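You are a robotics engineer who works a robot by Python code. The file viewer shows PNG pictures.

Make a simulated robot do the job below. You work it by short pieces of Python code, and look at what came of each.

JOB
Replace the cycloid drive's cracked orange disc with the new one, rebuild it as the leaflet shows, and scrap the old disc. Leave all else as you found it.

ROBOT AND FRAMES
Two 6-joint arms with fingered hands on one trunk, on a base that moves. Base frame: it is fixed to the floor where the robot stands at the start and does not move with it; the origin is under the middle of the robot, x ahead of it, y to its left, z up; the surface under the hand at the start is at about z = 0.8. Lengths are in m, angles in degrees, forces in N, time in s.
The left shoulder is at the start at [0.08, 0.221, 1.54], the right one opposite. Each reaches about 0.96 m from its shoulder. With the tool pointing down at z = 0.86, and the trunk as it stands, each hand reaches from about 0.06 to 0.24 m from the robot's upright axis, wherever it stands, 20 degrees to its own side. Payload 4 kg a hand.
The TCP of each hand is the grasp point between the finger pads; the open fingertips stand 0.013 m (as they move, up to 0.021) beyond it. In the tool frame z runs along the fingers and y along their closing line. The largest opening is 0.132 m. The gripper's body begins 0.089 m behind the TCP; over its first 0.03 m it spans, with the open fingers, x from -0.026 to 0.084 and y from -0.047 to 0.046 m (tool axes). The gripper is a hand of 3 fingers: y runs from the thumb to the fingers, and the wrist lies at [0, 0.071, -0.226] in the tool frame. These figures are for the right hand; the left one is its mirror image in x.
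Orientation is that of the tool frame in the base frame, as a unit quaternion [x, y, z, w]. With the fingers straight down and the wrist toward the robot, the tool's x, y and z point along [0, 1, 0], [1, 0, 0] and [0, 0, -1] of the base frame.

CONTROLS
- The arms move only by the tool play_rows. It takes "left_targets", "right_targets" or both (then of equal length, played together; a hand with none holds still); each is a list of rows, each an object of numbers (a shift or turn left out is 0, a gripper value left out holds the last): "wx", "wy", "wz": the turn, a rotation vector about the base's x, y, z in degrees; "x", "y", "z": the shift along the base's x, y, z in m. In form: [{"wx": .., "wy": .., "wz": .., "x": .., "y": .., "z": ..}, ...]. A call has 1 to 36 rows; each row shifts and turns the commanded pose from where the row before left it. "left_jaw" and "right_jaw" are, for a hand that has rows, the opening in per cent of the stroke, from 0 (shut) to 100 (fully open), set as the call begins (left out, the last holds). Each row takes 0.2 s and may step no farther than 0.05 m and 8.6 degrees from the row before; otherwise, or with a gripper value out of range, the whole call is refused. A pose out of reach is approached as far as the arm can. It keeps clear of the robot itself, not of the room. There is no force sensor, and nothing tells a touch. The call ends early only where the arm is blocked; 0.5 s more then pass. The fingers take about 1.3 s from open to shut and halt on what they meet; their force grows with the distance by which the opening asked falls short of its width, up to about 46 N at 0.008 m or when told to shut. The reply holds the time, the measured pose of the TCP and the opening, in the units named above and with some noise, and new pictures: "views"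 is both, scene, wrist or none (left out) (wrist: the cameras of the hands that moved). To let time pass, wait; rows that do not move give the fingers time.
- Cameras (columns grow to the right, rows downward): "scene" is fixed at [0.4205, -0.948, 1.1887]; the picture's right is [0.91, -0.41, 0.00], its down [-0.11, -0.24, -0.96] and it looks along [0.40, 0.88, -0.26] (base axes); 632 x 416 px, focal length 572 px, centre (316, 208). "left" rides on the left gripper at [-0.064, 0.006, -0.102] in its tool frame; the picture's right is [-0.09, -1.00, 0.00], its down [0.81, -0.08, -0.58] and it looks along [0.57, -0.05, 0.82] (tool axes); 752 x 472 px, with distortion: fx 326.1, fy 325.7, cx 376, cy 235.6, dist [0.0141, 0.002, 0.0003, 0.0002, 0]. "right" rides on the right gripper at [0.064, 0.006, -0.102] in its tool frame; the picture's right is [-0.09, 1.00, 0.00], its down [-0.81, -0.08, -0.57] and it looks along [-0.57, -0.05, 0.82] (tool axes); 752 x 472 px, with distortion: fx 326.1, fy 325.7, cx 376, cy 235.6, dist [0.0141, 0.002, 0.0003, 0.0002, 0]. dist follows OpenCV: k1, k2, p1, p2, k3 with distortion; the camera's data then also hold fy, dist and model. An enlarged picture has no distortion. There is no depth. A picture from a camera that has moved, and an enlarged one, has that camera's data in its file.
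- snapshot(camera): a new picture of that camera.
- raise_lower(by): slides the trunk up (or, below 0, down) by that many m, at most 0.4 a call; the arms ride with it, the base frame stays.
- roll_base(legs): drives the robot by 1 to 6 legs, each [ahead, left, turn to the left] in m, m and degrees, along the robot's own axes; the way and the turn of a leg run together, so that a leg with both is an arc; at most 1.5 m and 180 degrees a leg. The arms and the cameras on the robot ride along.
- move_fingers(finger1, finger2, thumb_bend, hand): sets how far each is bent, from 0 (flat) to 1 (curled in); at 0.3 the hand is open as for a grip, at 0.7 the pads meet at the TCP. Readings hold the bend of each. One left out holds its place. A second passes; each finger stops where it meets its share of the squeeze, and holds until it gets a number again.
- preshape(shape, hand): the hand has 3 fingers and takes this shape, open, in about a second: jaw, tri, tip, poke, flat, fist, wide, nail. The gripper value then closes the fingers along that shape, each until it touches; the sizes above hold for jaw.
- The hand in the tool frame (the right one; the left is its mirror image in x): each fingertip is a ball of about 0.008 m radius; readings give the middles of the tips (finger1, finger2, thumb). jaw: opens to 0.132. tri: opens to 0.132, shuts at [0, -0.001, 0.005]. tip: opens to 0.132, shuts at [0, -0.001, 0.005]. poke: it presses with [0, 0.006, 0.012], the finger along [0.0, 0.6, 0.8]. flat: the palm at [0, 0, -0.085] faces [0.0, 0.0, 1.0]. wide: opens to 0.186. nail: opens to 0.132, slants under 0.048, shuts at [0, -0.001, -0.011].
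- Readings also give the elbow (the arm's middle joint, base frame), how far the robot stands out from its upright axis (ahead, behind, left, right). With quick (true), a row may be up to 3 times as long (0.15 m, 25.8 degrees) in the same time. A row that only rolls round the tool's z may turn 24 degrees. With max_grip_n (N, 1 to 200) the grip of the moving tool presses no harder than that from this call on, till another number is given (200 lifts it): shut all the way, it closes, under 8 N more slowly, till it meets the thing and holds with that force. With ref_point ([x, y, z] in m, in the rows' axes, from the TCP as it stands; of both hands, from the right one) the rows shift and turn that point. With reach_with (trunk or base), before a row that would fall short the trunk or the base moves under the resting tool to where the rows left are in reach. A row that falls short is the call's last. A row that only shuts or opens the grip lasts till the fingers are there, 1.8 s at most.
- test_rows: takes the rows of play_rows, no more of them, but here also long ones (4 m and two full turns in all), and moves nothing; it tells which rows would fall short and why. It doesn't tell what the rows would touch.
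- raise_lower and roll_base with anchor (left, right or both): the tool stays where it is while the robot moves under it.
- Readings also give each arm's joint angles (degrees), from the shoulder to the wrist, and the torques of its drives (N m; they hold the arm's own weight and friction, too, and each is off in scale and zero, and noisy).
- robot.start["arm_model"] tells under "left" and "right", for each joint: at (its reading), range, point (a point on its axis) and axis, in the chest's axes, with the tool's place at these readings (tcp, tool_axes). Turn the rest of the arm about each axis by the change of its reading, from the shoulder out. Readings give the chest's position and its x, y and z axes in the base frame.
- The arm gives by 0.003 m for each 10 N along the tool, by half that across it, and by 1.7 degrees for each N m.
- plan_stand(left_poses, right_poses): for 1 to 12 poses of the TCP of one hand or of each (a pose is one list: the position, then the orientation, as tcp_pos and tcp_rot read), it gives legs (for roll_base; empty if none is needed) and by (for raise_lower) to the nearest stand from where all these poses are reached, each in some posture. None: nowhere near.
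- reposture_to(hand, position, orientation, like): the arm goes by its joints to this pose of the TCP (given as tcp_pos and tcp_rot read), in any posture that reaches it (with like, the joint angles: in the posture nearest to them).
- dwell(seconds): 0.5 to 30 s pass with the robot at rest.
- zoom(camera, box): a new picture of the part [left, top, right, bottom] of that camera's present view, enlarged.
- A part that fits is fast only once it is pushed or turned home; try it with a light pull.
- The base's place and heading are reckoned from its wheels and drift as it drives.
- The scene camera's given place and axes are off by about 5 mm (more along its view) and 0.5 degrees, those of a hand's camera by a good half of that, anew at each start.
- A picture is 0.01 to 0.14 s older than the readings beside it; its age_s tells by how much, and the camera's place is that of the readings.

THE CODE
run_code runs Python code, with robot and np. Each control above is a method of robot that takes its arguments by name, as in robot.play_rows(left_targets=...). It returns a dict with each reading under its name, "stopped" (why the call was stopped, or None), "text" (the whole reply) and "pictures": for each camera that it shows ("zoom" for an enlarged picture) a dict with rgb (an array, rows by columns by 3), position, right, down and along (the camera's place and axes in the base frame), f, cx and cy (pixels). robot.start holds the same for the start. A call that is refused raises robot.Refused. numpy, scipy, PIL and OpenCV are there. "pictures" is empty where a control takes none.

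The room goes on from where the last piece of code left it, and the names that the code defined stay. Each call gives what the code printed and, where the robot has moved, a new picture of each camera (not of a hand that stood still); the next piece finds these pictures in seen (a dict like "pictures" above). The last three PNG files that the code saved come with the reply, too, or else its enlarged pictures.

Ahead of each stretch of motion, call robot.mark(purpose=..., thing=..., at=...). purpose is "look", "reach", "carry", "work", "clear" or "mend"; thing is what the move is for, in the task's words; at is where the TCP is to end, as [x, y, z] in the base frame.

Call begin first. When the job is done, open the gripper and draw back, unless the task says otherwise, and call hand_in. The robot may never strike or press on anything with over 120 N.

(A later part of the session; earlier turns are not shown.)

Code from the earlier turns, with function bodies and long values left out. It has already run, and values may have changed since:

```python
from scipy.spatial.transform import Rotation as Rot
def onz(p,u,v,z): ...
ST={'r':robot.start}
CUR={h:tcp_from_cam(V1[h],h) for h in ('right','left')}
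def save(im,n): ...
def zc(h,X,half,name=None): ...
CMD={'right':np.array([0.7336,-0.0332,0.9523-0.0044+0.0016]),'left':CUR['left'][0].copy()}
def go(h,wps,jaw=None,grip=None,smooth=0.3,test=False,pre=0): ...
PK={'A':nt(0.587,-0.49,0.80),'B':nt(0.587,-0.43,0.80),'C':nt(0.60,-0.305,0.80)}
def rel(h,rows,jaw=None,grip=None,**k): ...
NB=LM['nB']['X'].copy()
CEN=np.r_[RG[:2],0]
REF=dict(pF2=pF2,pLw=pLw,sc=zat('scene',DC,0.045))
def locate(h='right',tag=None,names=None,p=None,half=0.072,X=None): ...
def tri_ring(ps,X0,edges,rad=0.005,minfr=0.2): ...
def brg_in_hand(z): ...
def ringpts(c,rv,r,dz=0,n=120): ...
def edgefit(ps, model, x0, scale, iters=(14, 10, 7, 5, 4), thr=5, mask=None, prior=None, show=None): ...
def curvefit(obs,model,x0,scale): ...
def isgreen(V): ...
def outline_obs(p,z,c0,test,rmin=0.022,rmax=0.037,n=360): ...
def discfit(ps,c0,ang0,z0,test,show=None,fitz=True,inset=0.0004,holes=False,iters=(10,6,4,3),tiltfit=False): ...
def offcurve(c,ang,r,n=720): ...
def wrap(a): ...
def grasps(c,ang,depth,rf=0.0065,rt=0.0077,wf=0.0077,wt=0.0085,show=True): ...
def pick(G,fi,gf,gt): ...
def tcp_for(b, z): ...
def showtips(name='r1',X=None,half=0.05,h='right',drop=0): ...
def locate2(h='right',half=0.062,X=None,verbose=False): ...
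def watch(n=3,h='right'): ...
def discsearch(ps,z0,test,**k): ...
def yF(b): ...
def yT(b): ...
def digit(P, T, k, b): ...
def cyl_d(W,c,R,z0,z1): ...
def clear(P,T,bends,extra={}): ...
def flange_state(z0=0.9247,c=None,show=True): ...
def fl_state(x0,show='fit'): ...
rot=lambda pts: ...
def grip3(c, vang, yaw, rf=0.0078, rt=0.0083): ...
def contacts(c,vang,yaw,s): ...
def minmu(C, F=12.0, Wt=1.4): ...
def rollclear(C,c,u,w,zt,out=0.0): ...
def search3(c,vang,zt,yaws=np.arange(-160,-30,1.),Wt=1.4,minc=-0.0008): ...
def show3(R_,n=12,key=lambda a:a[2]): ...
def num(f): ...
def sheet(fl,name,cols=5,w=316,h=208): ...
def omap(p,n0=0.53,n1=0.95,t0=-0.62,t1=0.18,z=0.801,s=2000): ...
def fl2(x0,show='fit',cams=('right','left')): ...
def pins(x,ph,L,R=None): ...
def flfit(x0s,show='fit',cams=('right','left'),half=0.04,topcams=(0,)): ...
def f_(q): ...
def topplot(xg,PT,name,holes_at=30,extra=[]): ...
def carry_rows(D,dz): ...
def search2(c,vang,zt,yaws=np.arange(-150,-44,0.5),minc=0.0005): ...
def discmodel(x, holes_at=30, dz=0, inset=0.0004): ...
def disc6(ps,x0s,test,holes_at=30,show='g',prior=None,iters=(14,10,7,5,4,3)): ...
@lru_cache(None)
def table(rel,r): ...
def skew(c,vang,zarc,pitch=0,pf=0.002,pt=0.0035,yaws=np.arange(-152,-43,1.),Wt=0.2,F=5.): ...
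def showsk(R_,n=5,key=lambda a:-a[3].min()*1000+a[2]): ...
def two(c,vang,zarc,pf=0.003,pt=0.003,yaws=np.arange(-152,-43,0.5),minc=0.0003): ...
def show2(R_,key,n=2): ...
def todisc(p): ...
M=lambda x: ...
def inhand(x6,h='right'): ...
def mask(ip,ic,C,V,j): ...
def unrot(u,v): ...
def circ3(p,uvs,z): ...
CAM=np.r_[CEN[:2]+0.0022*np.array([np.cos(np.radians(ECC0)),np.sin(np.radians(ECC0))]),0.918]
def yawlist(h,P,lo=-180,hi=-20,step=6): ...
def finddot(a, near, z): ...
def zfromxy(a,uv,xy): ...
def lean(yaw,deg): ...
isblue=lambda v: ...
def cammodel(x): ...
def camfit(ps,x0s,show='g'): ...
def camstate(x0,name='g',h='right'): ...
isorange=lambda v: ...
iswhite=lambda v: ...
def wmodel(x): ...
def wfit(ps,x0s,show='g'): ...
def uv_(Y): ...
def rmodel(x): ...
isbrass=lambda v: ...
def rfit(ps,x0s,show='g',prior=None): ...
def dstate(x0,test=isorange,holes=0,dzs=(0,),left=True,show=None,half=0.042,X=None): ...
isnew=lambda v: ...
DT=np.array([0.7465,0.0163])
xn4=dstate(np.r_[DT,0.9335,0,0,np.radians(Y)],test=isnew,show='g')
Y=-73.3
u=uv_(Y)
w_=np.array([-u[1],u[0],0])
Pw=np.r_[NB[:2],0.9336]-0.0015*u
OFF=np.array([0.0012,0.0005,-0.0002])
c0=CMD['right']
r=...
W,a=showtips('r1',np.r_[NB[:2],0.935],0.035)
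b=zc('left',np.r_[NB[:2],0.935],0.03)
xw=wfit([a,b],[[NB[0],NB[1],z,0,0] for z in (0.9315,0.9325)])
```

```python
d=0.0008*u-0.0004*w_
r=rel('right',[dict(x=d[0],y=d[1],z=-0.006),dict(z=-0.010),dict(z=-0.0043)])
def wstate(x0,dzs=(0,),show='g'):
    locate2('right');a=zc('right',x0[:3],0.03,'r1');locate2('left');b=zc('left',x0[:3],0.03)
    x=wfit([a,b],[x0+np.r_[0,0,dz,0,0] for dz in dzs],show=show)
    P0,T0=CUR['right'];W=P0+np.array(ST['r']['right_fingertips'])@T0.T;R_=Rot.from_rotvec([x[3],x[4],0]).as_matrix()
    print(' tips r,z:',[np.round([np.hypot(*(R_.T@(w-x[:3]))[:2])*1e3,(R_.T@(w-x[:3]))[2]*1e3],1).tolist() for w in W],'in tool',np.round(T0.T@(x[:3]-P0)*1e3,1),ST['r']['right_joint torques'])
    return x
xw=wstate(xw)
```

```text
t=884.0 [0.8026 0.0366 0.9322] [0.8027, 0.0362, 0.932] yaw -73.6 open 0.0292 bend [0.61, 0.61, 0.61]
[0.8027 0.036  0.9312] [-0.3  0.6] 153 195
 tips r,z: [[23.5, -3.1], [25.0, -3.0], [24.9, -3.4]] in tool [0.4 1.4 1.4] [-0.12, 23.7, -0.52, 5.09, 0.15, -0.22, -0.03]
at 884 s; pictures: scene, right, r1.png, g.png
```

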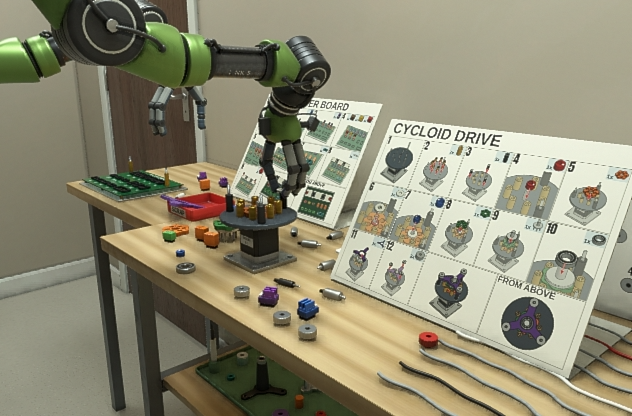

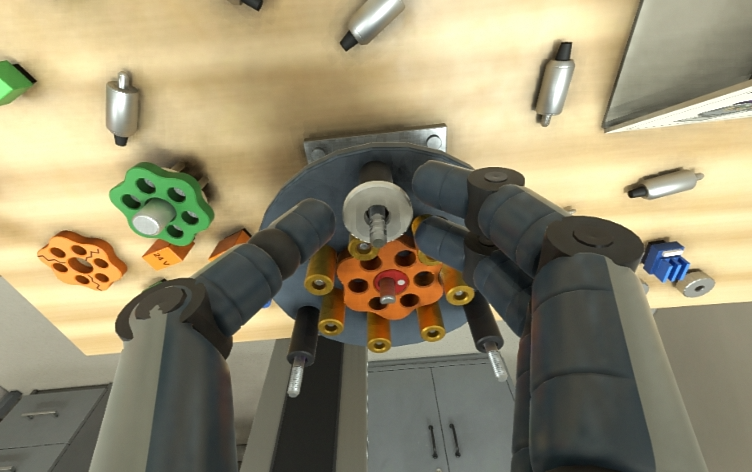

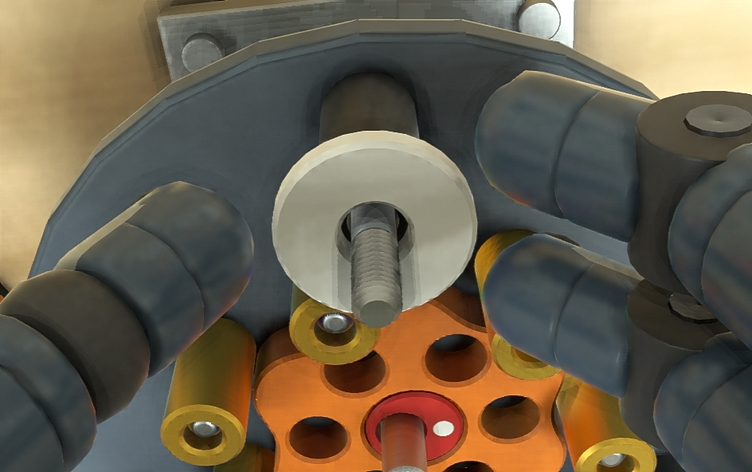

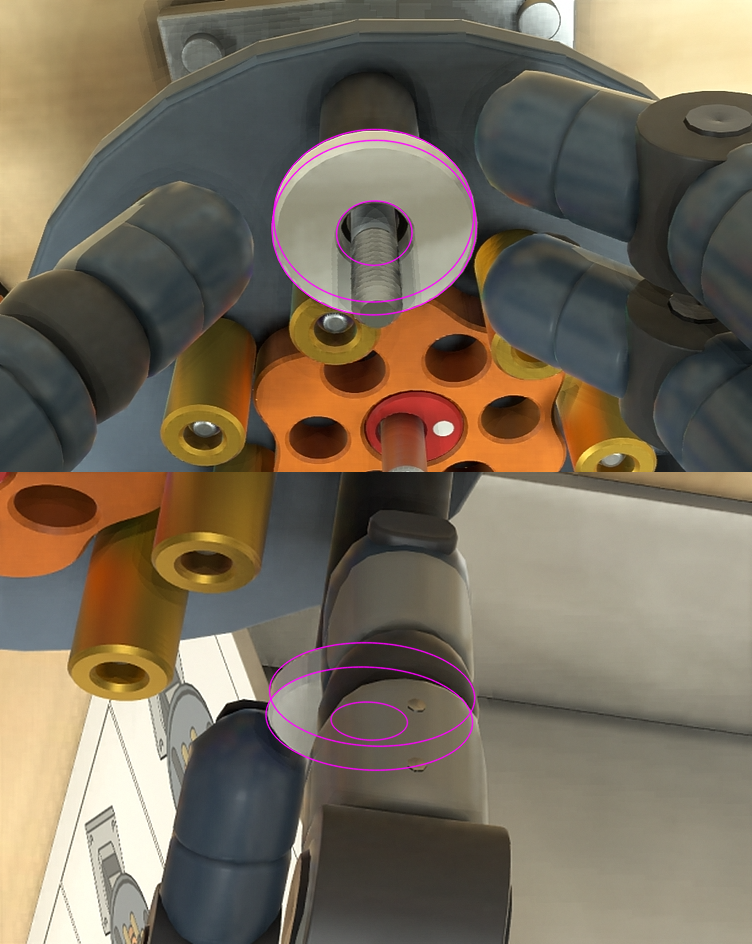

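```python
r=rel('right',[{}],jaw=0.012,grip=2)
xw=wstate(xw,show=None)
robot.mark(purpose='carry',thing='white washer',at=[float(CEN[0]),float(CEN[1]),0.917])
r=rel('right',[dict(x=0.0005,z=0.010)])
xw1=wstate(xw,dzs=(0,0.005,0.0095))
```

```text
t=885.2 [0.8027 0.0368 0.9322] [0.8027, 0.0364, 0.932] yaw -73.6 open 0.0186 bend [0.64, 0.64, 0.65]
[0.8028 0.0348 0.9311] [ 0.3 -0.1] 114 142
 tips r,z: [[19.9, -4.5], [19.2, -3.7], [20.6, -3.7]] in tool [0.1 2.5 0.3] [0.51, 23.08, -0.59, 5.23, 0.18, -0.32, 0.03]
  t=886.1 [0.8024 0.0363 0.9419] [0.8023, 0.0356, 0.9411] yaw -73.5 open 0.0194 bend [0.64, 0.64, 0.65]
[0.8027 0.035  0.9412] [-1.6  1.3] 112 168
[0.8004 0.0347 0.9356] [  0.8 -18.2] 79 127
 tips r,z: [[20.4, -3.6], [18.9, -3.7], [20.6, -2.2]] in tool [-0.5  2.3  1.1] [0.56, 23.81, -0.35, 5.07, 0.23, -0.45, 0.07]
at 886 s; pictures: scene, right, r1.png, g.png
```

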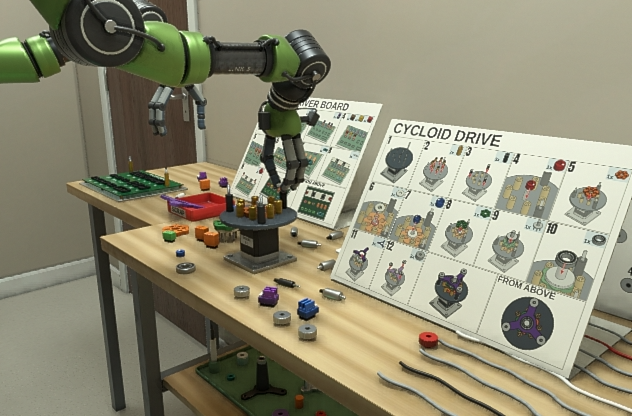

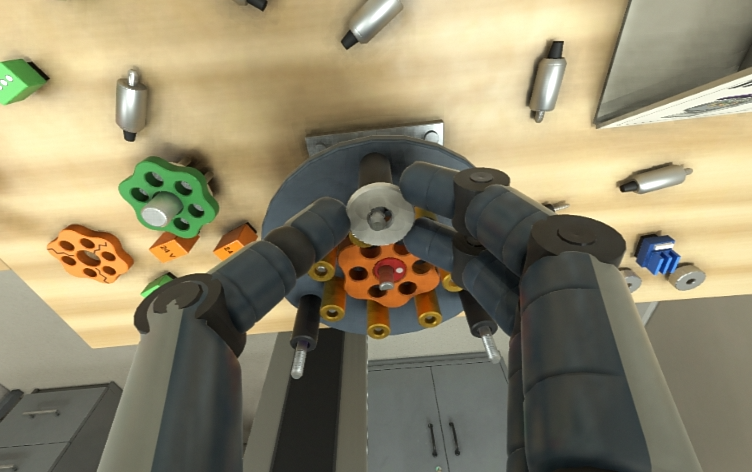

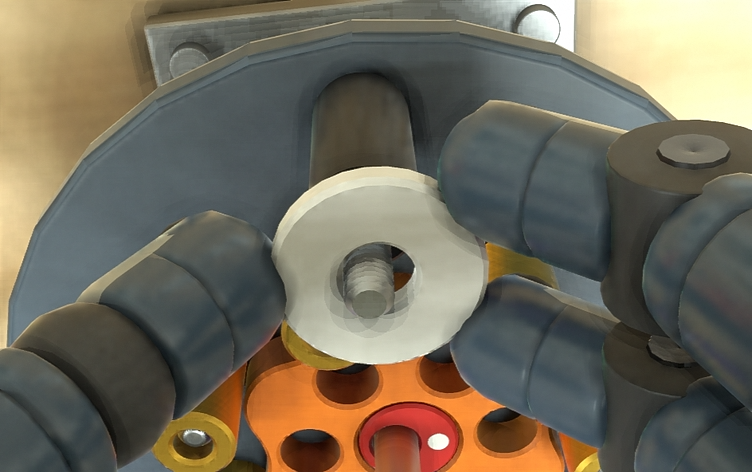

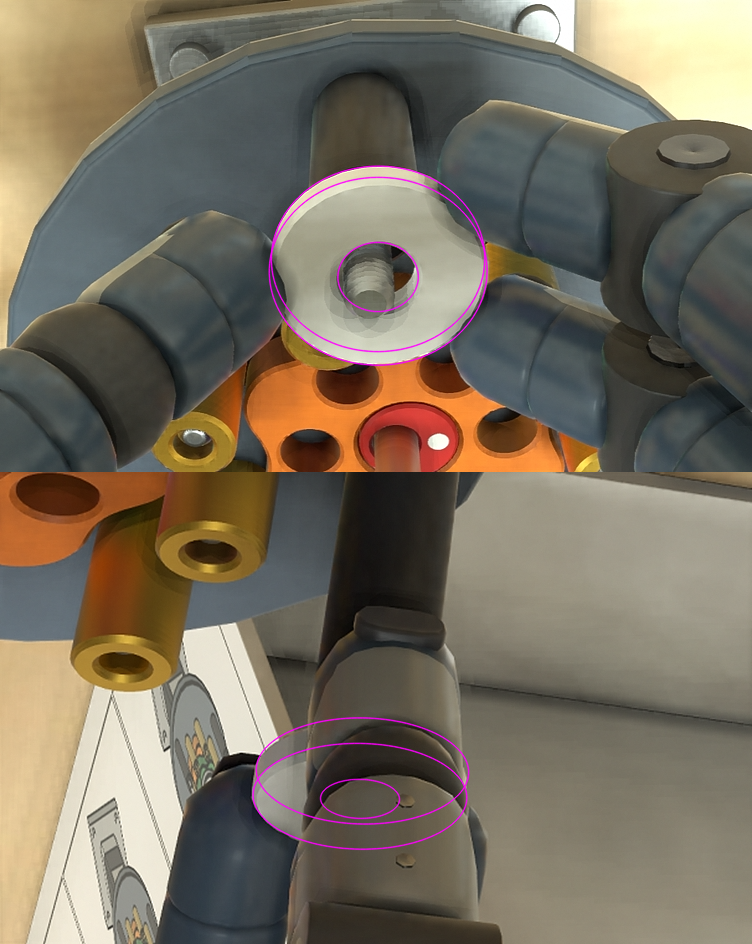

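```python
hold=xw1[:3]-CUR['right'][0];print(hold)
Pt=np.r_[CEN[:2],0.9155+0.003+0.004]-hold;OFF=np.array([0.0016,0.0005,-0.0003]);e=Pt-OFF;c0=CMD['right'];D=e-c0
rows=[dict(z=0.016),{},dict(x=D[0]*.3,y=D[1]*.3),dict(x=D[0]*.45,y=D[1]*.45,z=-0.004),dict(x=D[0]*.25,y=D[1]*.25,z=-0.008),dict(z=(D[2]-0.004)*0.6),dict(z=(D[2]-0.004)*0.4)]
print(D)
r=rel('right',rows)
xw2=wstate(np.r_[CEN[:2],0.9225,0,0]);print(xw2[:2]-CEN[:2])
```

```text
[ 0.0002 -0.0024 -0.0011]
[-0.057  -0.0151 -0.0176]
  t=888.1 [0.7449 0.0207 0.9242] [0.7456, 0.0211, 0.924] yaw -73.5 open 0.0194 bend [0.64, 0.64, 0.65]
[0.7457 0.0192 0.9235] [ 0.7 -0.5] 138 190
 tips r,z: [[20.0, -4.6], [19.2, -3.6], [20.6, -3.8]] in tool [0.  2.6 0.2] [0.39, 18.29, -0.66, 5.33, 0.2, -0.16, -0.07]
[-0.0001  0.0005]
at 888 s; pictures: scene, right, r1.png, g.png
```

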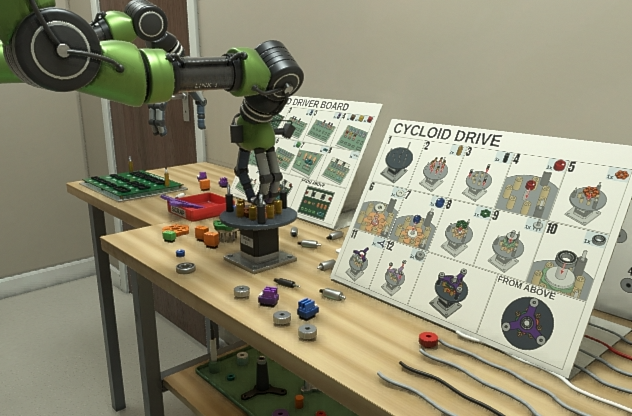

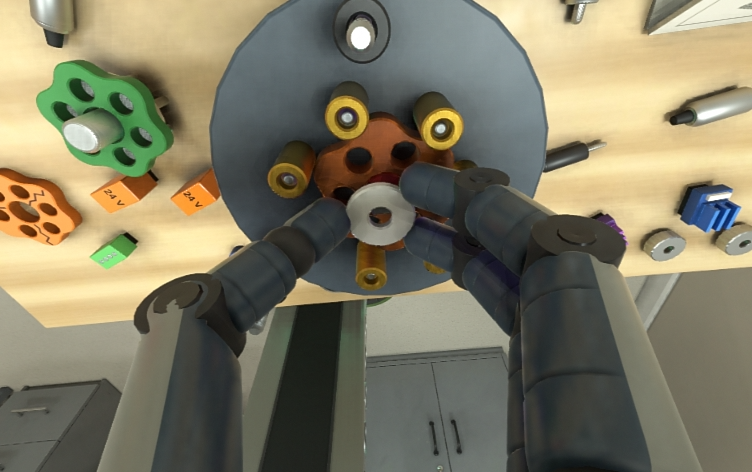

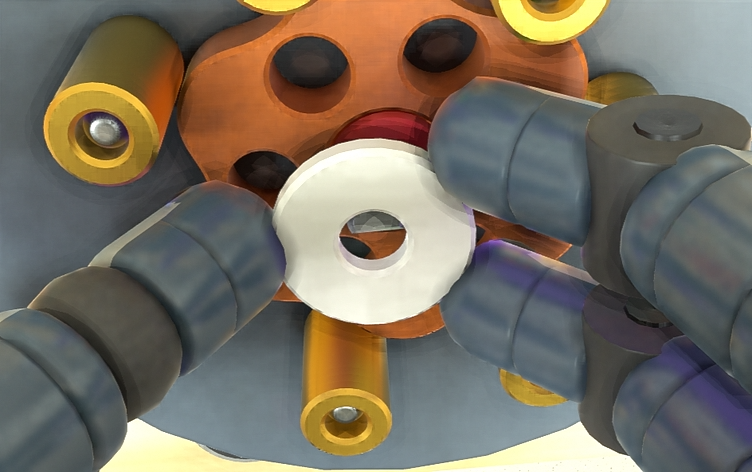

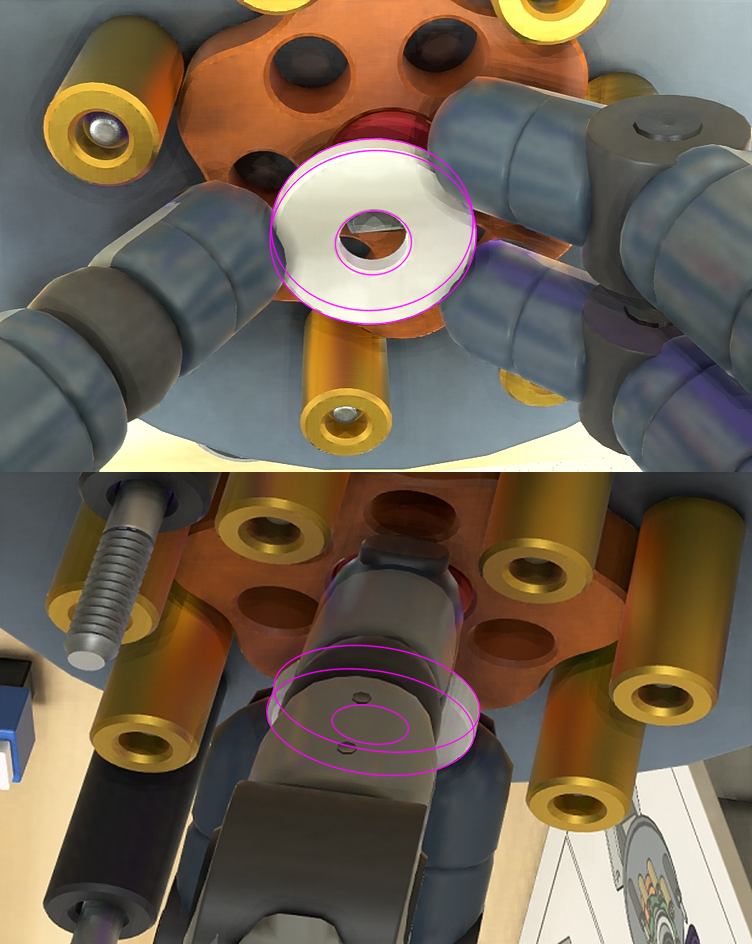

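```python
r=rel('right',[dict(y=-0.0004,z=-0.004),dict(z=-0.003),{}])
print(r['right_joint torques'])
a=zc('right',np.r_[CEN[:2],0.915],0.025,'r0')
robot.mark(purpose='clear',thing='white washer',at=[float(CEN[0]),float(CEN[1]),0.95])
r=rel('right',[{},{},{},dict(x=0.0008,z=0.008),dict(z=0.02)],jaw=0.026)
xw3=wstate(np.r_[CEN[:2],0.9086,0,0],dzs=(0,0.004));print(xw3[:2]-CEN[:2])
```

```text
t=888.8 [0.7449 0.0213 0.9161] [0.7462, 0.0202, 0.9164] yaw -73.5 open 0.0194 bend [0.64, 0.64, 0.65]
[0.87, 19.0, -0.45, 5.19, 0.24, -0.17, -0.07]
  t=890.9 [0.7455 0.0213 0.9441] [0.7475, 0.0207, 0.9446] yaw -73.5 open 0.0257 bend [0.62, 0.62, 0.62]
[0.7463 0.0188 0.9085] [ 0.1 -0.7] 259 345
[0.747  0.019  0.9113] [-1.1  4.1] 148 213
 tips r,z: [[21.6, 29.7], [21.3, 31.4], [24.4, 31.0]] in tool [-0.2  1.7 35.8] [-0.27, 19.13, -0.91, 5.43, 0.19, -0.39, 0.08]
[0.0005 0.0001]
at 891 s; pictures: scene, right, r0.png, r1.png, g.png
```

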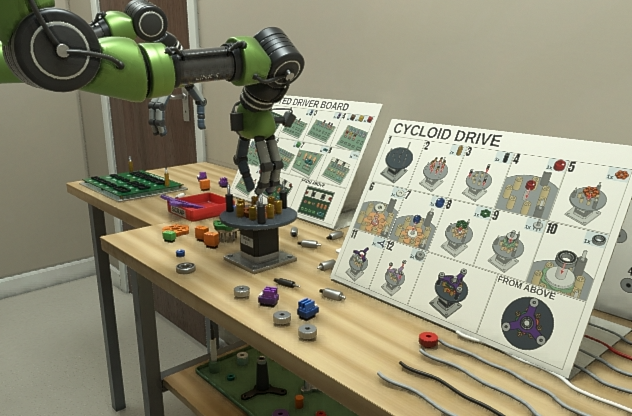

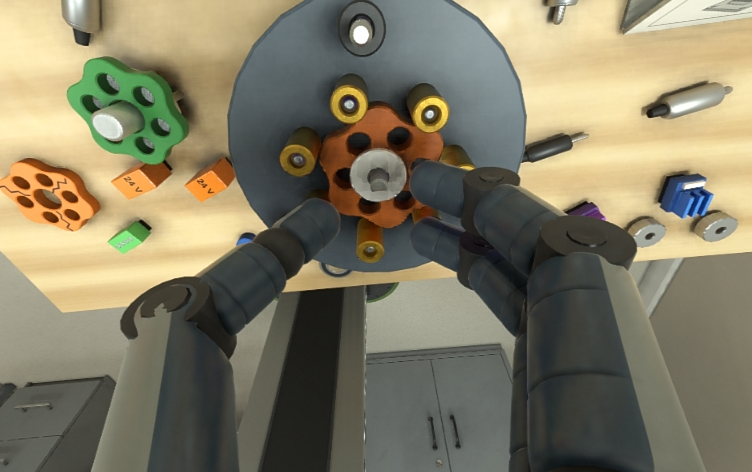

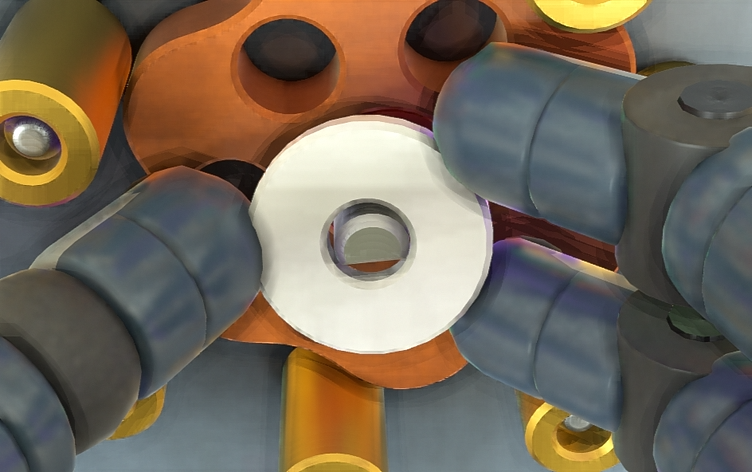

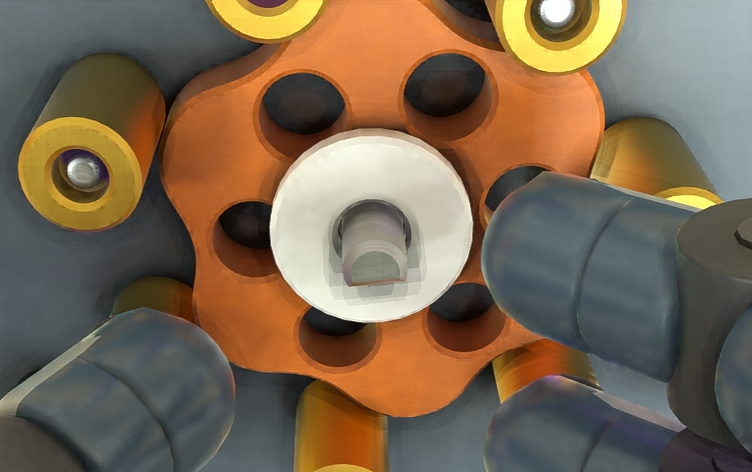

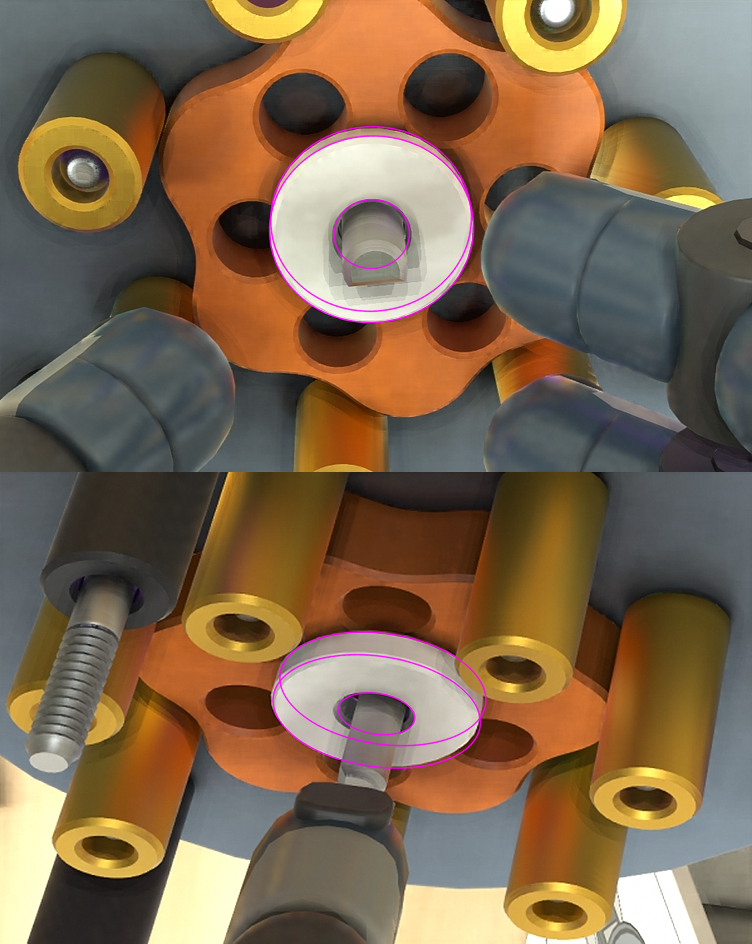

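```python
a=zc('right',np.r_[CEN[:2],0.9155],0.009,'r0');REF['shaft']=a
Y=-73.3;u=uv_(Y);w_=np.array([-u[1],u[0],0])
Pc=np.r_[PK['cam'][:2],0.8135]-0.002*u;OFF=np.array([0.001,0.0005,-0.0003])
robot.mark(purpose='reach',thing='blue cam',at=Pc.tolist())
c0=CMD['right']
r=go('right',[(np.r_[c0[:2]+[-0.008,0.005],0.968],None,0.14),(np.r_[0.665,0.075,0.966],None,0.22),(Pc-OFF+[0.002,-0.001,0.085],None,0.22),(Pc-OFF+[0,0,0.028],None,0.15)],jaw=0.022,smooth=0.25)
a=zc('right',PK['cam'],0.025,'r1')
print(r['right_fingertips'],CUR['right'][0]-CMD['right'])
```

```text
t=893.2 [0.6124 0.1128 0.8426] [0.6135, 0.1126, 0.8429] yaw -73.5 open 0.0235 bend [0.63, 0.63, 0.63]
[[0.0128, 0.0184, 0.0051], [-0.0121, 0.019, 0.0048], [-0.0001, -0.0213, 0.0042]] [-0.0009  0.0015  0.0008]
at 893 s; pictures: scene, right, r0.png, r1.png
```

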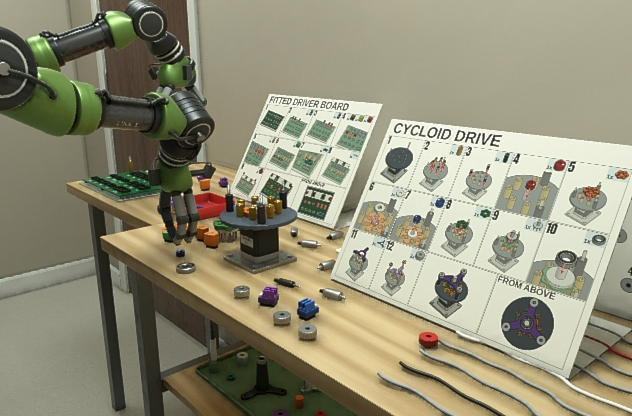

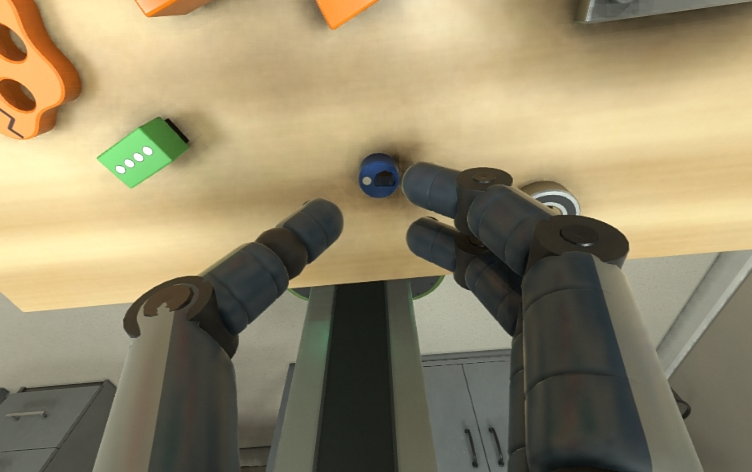

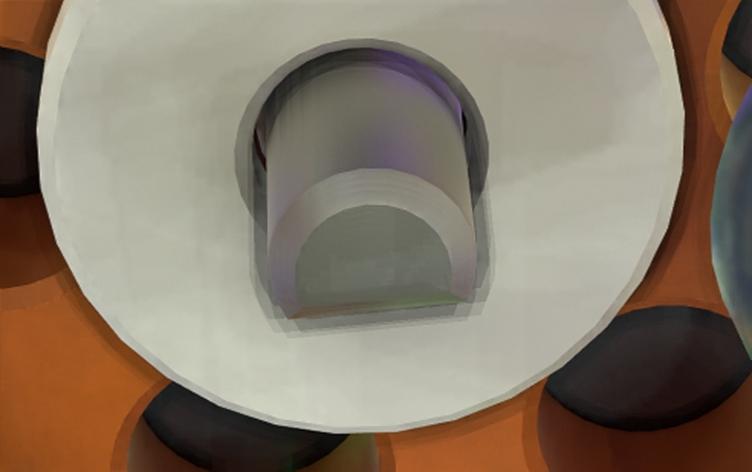

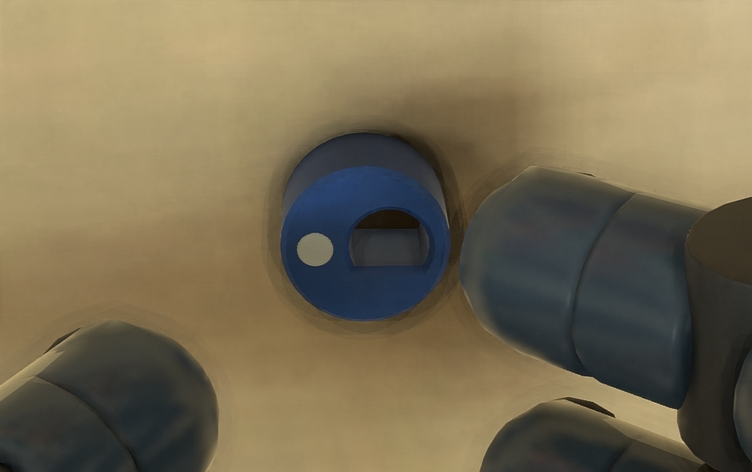

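```python
s=REF['shaft'];f1=onz(s,288,319,0.9147);f2=onz(s,470,302,0.9147);FLAT=np.degrees(np.arctan2(*(f1-f2)[1::-1]));print('shaft flat dir',FLAT,'dist',((f1+f2)/2-np.r_[CEN[:2],0])[:2]@uv_(FLAT+90)[:2])
cc,rr=circ3(s,[(296,275),(374,204),(452,265),(318,226),(430,222)],0.9155);print('shaft top',cc,rr)
f1=onz(a,354,266,0.8104);f2=onz(a,426,267,0.8104);print('cam flat dir',np.degrees(np.arctan2(*(f1-f2)[1::-1])))
P0,T0=CUR['right']
for z in (0.809,0.8104,0.812):
    cc,rr=circ3(a,[(281,245),(365,320),(450,243),(363,167),(304,298),(428,296),(305,190)],z);print(z,cc,rr)
isblue=lambda v:(v[...,2]>v[...,0]+15)&(v[...,2]>v[...,1]+8)
xc=camfit([a],[[cc[0]+dx,cc[1],0.811,0,0,np.radians(103)] for dx in (-.001,0)])
print(T0.T@(xc[:3]-P0))
```

```text
shaft flat dir 106.26824334742831 dist 0.0031706399495568657
shaft top [0.7448 0.0182] 0.0030272162754337475
cam flat dir 99.49431839037152
0.809 [0.6126 0.1101] 0.009182570433206376
0.8104 [0.6132 0.1102] 0.009087295363593036
0.812 [0.614  0.1104] 0.008978409569753695
[0.6141 0.1104 0.813 ] [  0.3  -0.  101. ] 160 212
[0.6141 0.1104 0.813 ] [  0.2  -0.  101. ] 160 213
[0.0012 0.0021 0.0297]
at 893 s; pictures: g.png
```

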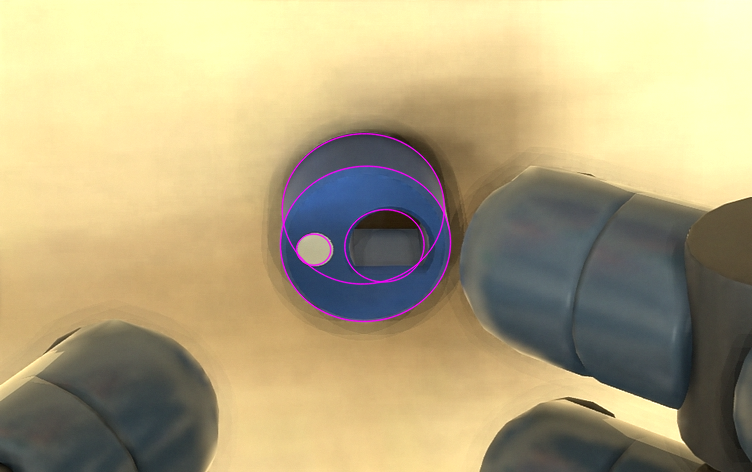

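```python
Yc=-73.3-6.0;Tc=lean(Yc,1.2)
d=xc[:3]-Tc@np.array([0,0.0022,0.0023])-P0;print(d)
r=go('right',[(CMD['right']+d*[1,1,0.55],Tc,0.06),(CMD['right']+d,None,0.03)],jaw=0.017,smooth=0.2)
print(r['right_joint torques'],r['right_fingertips'])
xc=camstate(np.r_[CUR['right'][0]+CUR['right'][1]@[0,0.0022,0.0023],0,0,np.radians(101)])
```

```text
[ 0.0013 -0.0002 -0.0274]
  t=895.1 [0.6161 0.1104 0.8151] [0.6159, 0.1119, 0.8145] yaw -79.1 open 0.0178 bend [0.65, 0.65, 0.64]
[1.08, 12.8, -0.32, 4.21, 0.13, -0.47, -0.02] [[0.0124, 0.0156, 0.0058], [-0.0121, 0.0164, 0.0049], [0.0001, -0.0182, 0.0042]]
[0.6147 0.1083 0.8126] [  0.1  -0.3 101.8] 162 221
[0.6147 0.1083 0.8126] [  0.1  -0.3 101.8] 162 221
[0.6147 0.1083 0.8126] [  0.1  -0.3 101.7] 162 220
 tips r,z: [[19.8, -3.2], [18.0, -2.0], [20.0, -2.1]] in tool [-1.7  1.7  2.5]
at 895 s; pictures: scene, right, g.png
```

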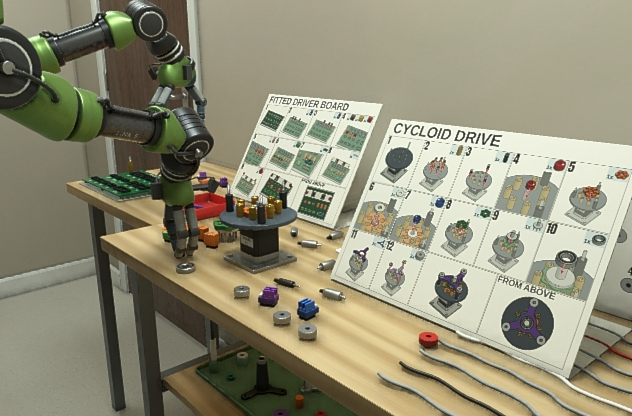

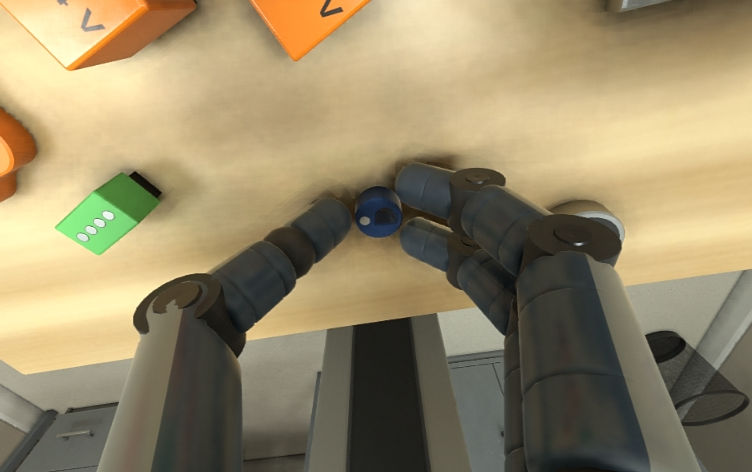

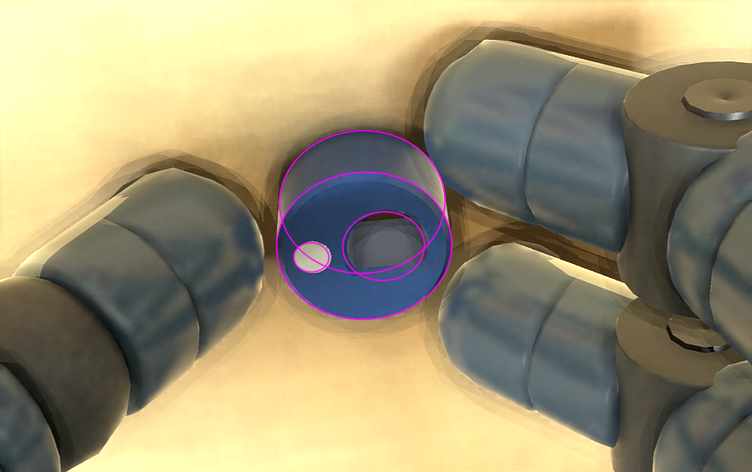

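```python
wc=np.array([-np.sin(np.radians(Yc)),np.cos(np.radians(Yc)),0]);d=-0.0018*wc
r=rel('right',[dict(x=d[0],y=d[1]),{}])
xc=camstate(np.r_[CUR['right'][0]+CUR['right'][1]@[0,0.0018,0.0025],0,0,np.radians(101)],name=None)
r=rel('right',[{}],jaw=0.004,grip=2)
print(r['right_joint torques'],r['right_fingertips'])
xc=camstate(np.r_[CUR['right'][0]+CUR['right'][1]@[0,0.0022,0.0025],0,0,np.radians(101)],name='g0')
robot.mark(purpose='carry',thing='blue cam',at=[float(CAM[0]),float(CAM[1]),0.921])
r=rel('right',[dict(z=0.010)])
print(r['right_joint torques'],r['right_fingertips'])
xc=camstate(np.r_[CUR['right'][0]+CUR['right'][1]@[0,0.0022,0.0025],0,0,np.radians(101)])
```

```text
t=895.8 [0.6147 0.1106 0.8128] [0.6153, 0.1112, 0.815] yaw -79.1 open 0.0182 bend [0.65, 0.65, 0.64]
[0.6145 0.1094 0.81  ] [ -0.4   0.1 103.1] 146 195
[0.6145 0.1094 0.8099] [ -0.4   0.2 103. ] 142 198
[0.6145 0.1094 0.81  ] [ -0.4   0.2 103. ] 141 200
 tips r,z: [[19.4, -2.9], [19.3, -1.8], [19.3, -1.7]] in tool [-0.4  1.1  2.8]
  t=896.5 [0.6141 0.1105 0.8126] [0.6148, 0.1112, 0.8149] yaw -79.1 open 0.0115 bend [0.67, 0.67, 0.66]
[0.55, 12.68, -0.44, 4.36, -0.09, -0.16, 0.01] [[0.0119, 0.0143, 0.0049], [-0.012, 0.0134, 0.0046], [0.0001, -0.0143, 0.0037]]
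[0.6169 0.1083 0.8141] [ -0.   -3.9 101. ] 138 184
[0.6169 0.1083 0.814 ] [ -0.1  -3.8 101. ] 137 184
[0.6169 0.1083 0.8141] [ -0.1  -3.9 101. ] 137 183
 tips r,z: [[14.7, -6.9], [18.1, -4.9], [17.3, -5.1]] in tool [ 2.3  2.8 -1.4]
  t=897.8 [0.6141 0.111  0.8235] [0.615, 0.1107, 0.8235] yaw -79.1 open 0.0109 bend [0.67, 0.67, 0.67]
[0.74, 13.73, -0.64, 5.0, 0.18, -0.32, 0.03] [[0.0119, 0.0143, 0.0049], [-0.012, 0.0134, 0.0046], [-0.0005, -0.0141, 0.0043]]
[0.6167 0.1084 0.8246] [ 1.9 -1.9 98.5] 112 163
[0.6168 0.1085 0.8247] [ 1.8 -2.  98.5] 110 164
[0.6167 0.1084 0.8246] [ 1.8 -1.9 98.5] 110 163
 tips r,z: [[15.0, -5.8], [17.8, -4.5], [17.1, -6.0]] in tool [ 2.1  3.  -1. ]
at 898 s; pictures: scene, right, g0.png, g.png
```

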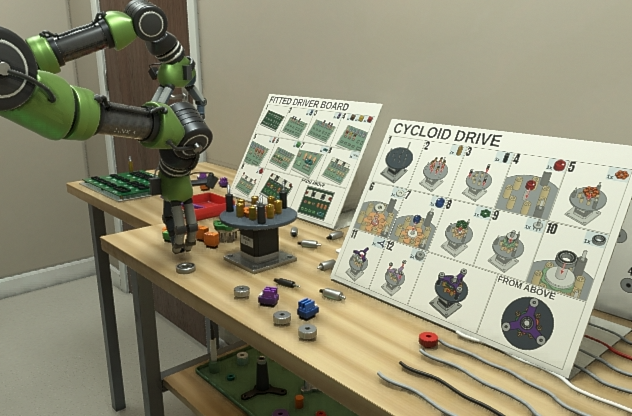

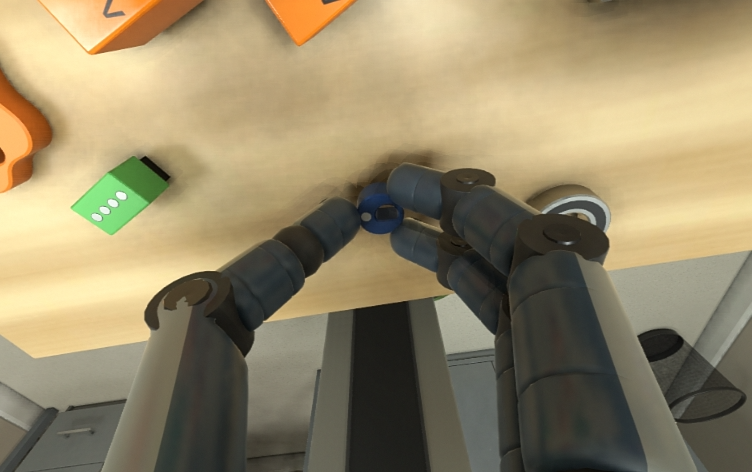

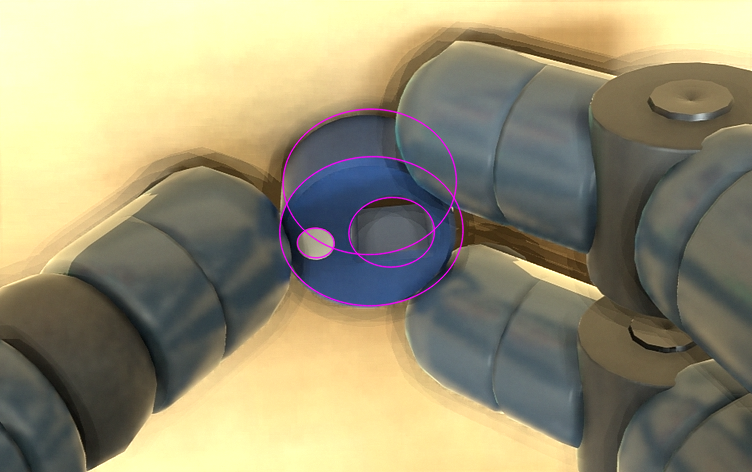

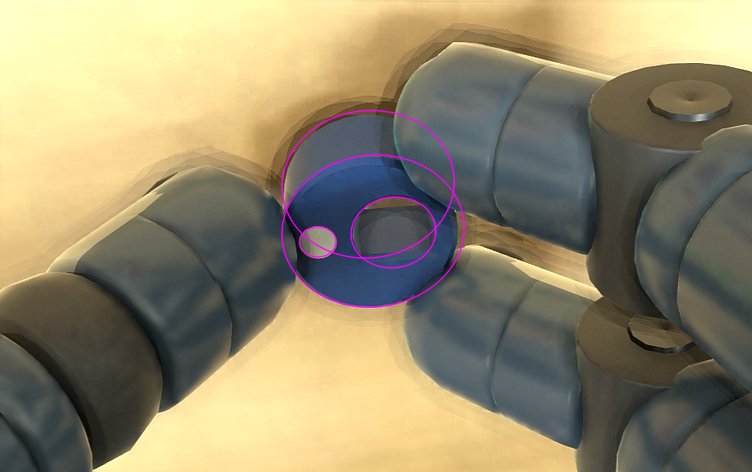

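```python
CAM=np.r_[CEN[:2]+0.0022*uv_(106.3)[:2],0.9185]
Tt=lean(-73.0,1.2);hold=np.array([0,0.0027,0.0027])
Ph=np.r_[CAM[:2],0.9175+0.003+0.010]-Tt@hold;OFF=np.array([0.0016,0.0004,-0.0003]);e=Ph-OFF
c0=CMD['right']
wp=[(np.r_[c0[:2]+[0.01,-0.007],0.93],None,0.22),(np.r_[0.655,0.082,0.970],None,0.22),(np.r_[e[:2],0.968],Tt,0.18),(e,None,0.07)]
r=go('right',wp,smooth=0.25)
locate2('right');print(ST['loc'],CUR['right'][0]-Ph,r['right_fingertips'],r['right_joint torques'])
a=zc('right',np.r_[CAM[:2],0.926],0.02,'r1')
locate2('left');b=zc('left',np.r_[CAM[:2],0.922],0.025);save(np.ascontiguousarray(np.rot90(b['rgb'],2)),'l1')
P0,T0=CUR['right'];xc=camfit([a,b],[np.r_[P0+T0@(hold+[0,0,dz]),0,0,np.radians(106)] for dz in (-0.001,0,0.001)]);print(T0.T@(xc[:3]-P0))
```

```text
t=900.4 [0.7455 0.0249 0.9335] [0.7442, 0.0246, 0.9363] yaw -72.9 open 0.0109 bend [0.67, 0.67, 0.67]
('r0 r1 r2 r4 p0 p1 p2', [2.4, 2.5, 2.8]) [0.0003 0.0018 0.0015] [[0.0119, 0.0143, 0.0049], [-0.012, 0.0134, 0.0046], [-0.0005, -0.0141, 0.0043]] [-0.3, 17.9, -0.86, 5.08, 0.15, -0.21, -0.05]
[0.745  0.0224 0.9312] [  3.2   2.6 105.3] 128 234
[0.745  0.0224 0.9313] [  3.9   2.5 105. ] 125 233
[0.745  0.0224 0.9313] [  4.1   2.4 105.1] 116 229
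[-0.0006  0.0027  0.0035]
at 900 s; pictures: scene, right, r1.png, l1.png, g.png
```

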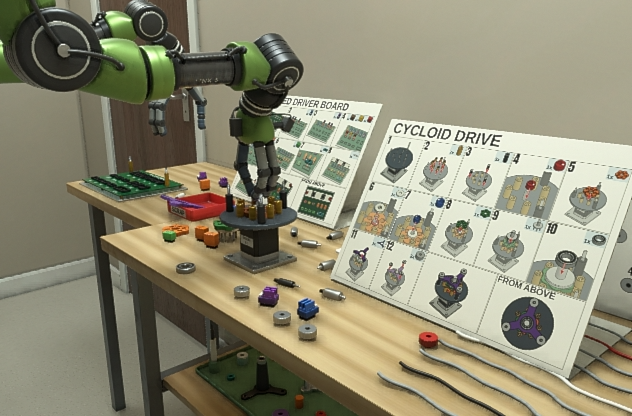

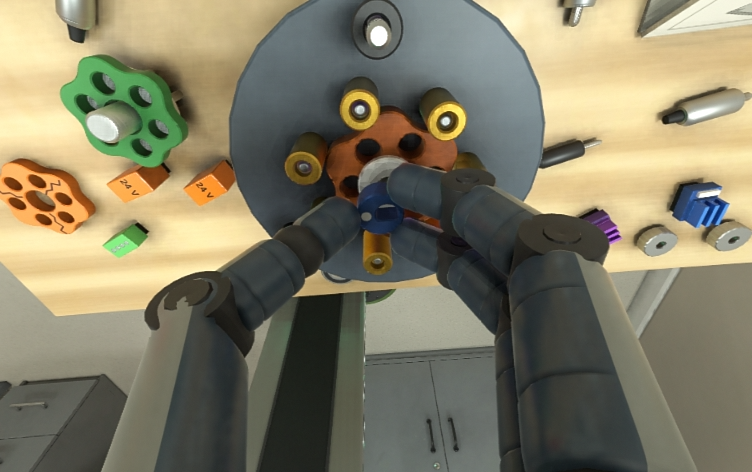

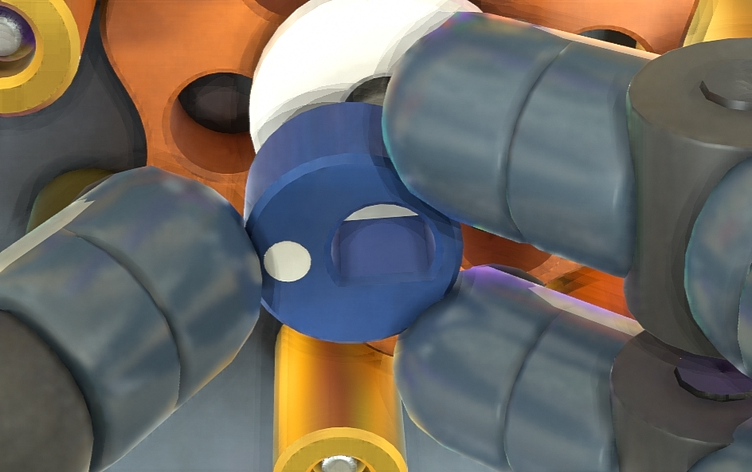

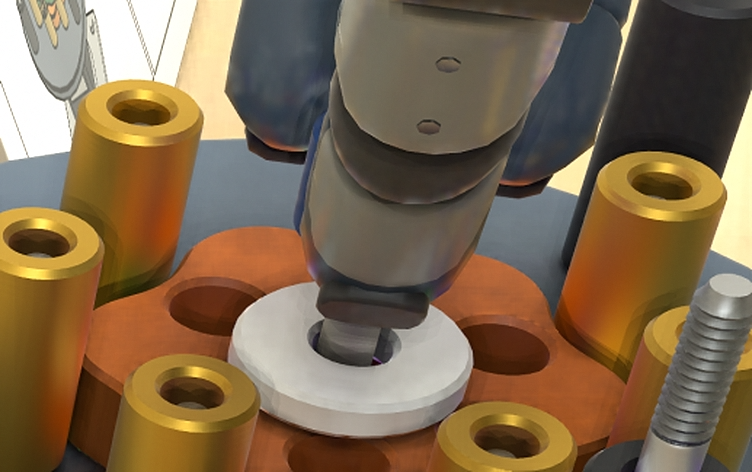

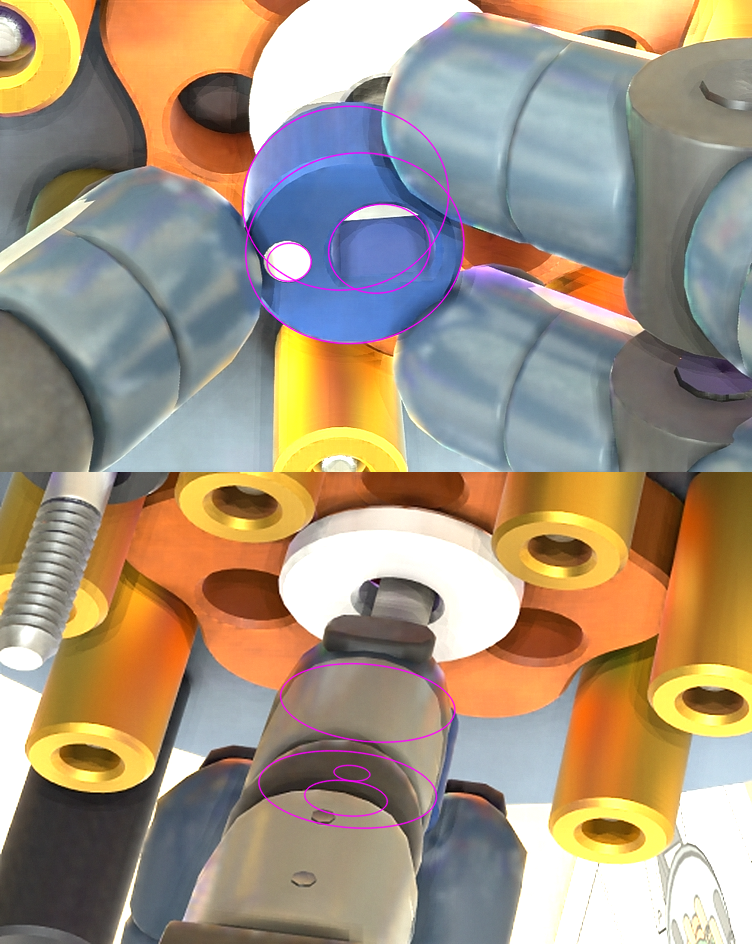

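```python
r=rel('right',[dict(x=0.0003,y=-0.0019,z=-0.001,wz=0.8),dict(z=-0.002),dict(z=-0.0025),dict(z=-0.003)])
locate2('right');print(ST['loc'],CUR['right'][0]-Ph,r['right_fingertips'],r['right_joint torques'])
a=zc('right',np.r_[CAM[:2],0.92],0.02,'r1')
locate2('left');b=zc('left',np.r_[CAM[:2],0.918],0.025)
P0,T0=CUR['right'];xc=camfit([a,b],[np.r_[P0+T0@(hold+[0,0,dz]),0.05,0.03,np.radians(106)] for dz in (-0.002,0,0.001)],show=None);print(T0.T@(xc[:3]-P0))
```

```text
t=901.9 [0.7456 0.0217 0.9233] [0.7455, 0.023, 0.9258] yaw -72.4 open 0.0108 bend [0.67, 0.68, 0.67]
('r0 r1 r2 r4 p0 p1 p2', [2.0, 2.6, 3.8]) [-0.0002 -0.0014 -0.0084] [[0.012, 0.0126, 0.0048], [-0.0114, 0.0119, 0.0048], [-0.0005, -0.0141, 0.0043]] [0.9, 18.18, -0.64, 5.47, 0.14, -0.5, 0.11]
[0.7454 0.02   0.9232] [  8.4   3.1 107.1] 143 256
[0.7454 0.02   0.9232] [  8.5   3.2 107.1] 141 258
[0.7449 0.0199 0.9224] [  2.1   1.3 110. ] 116 231
[0.0006 0.0023 0.0016]
at 902 s; pictures: scene, right, r1.png
```

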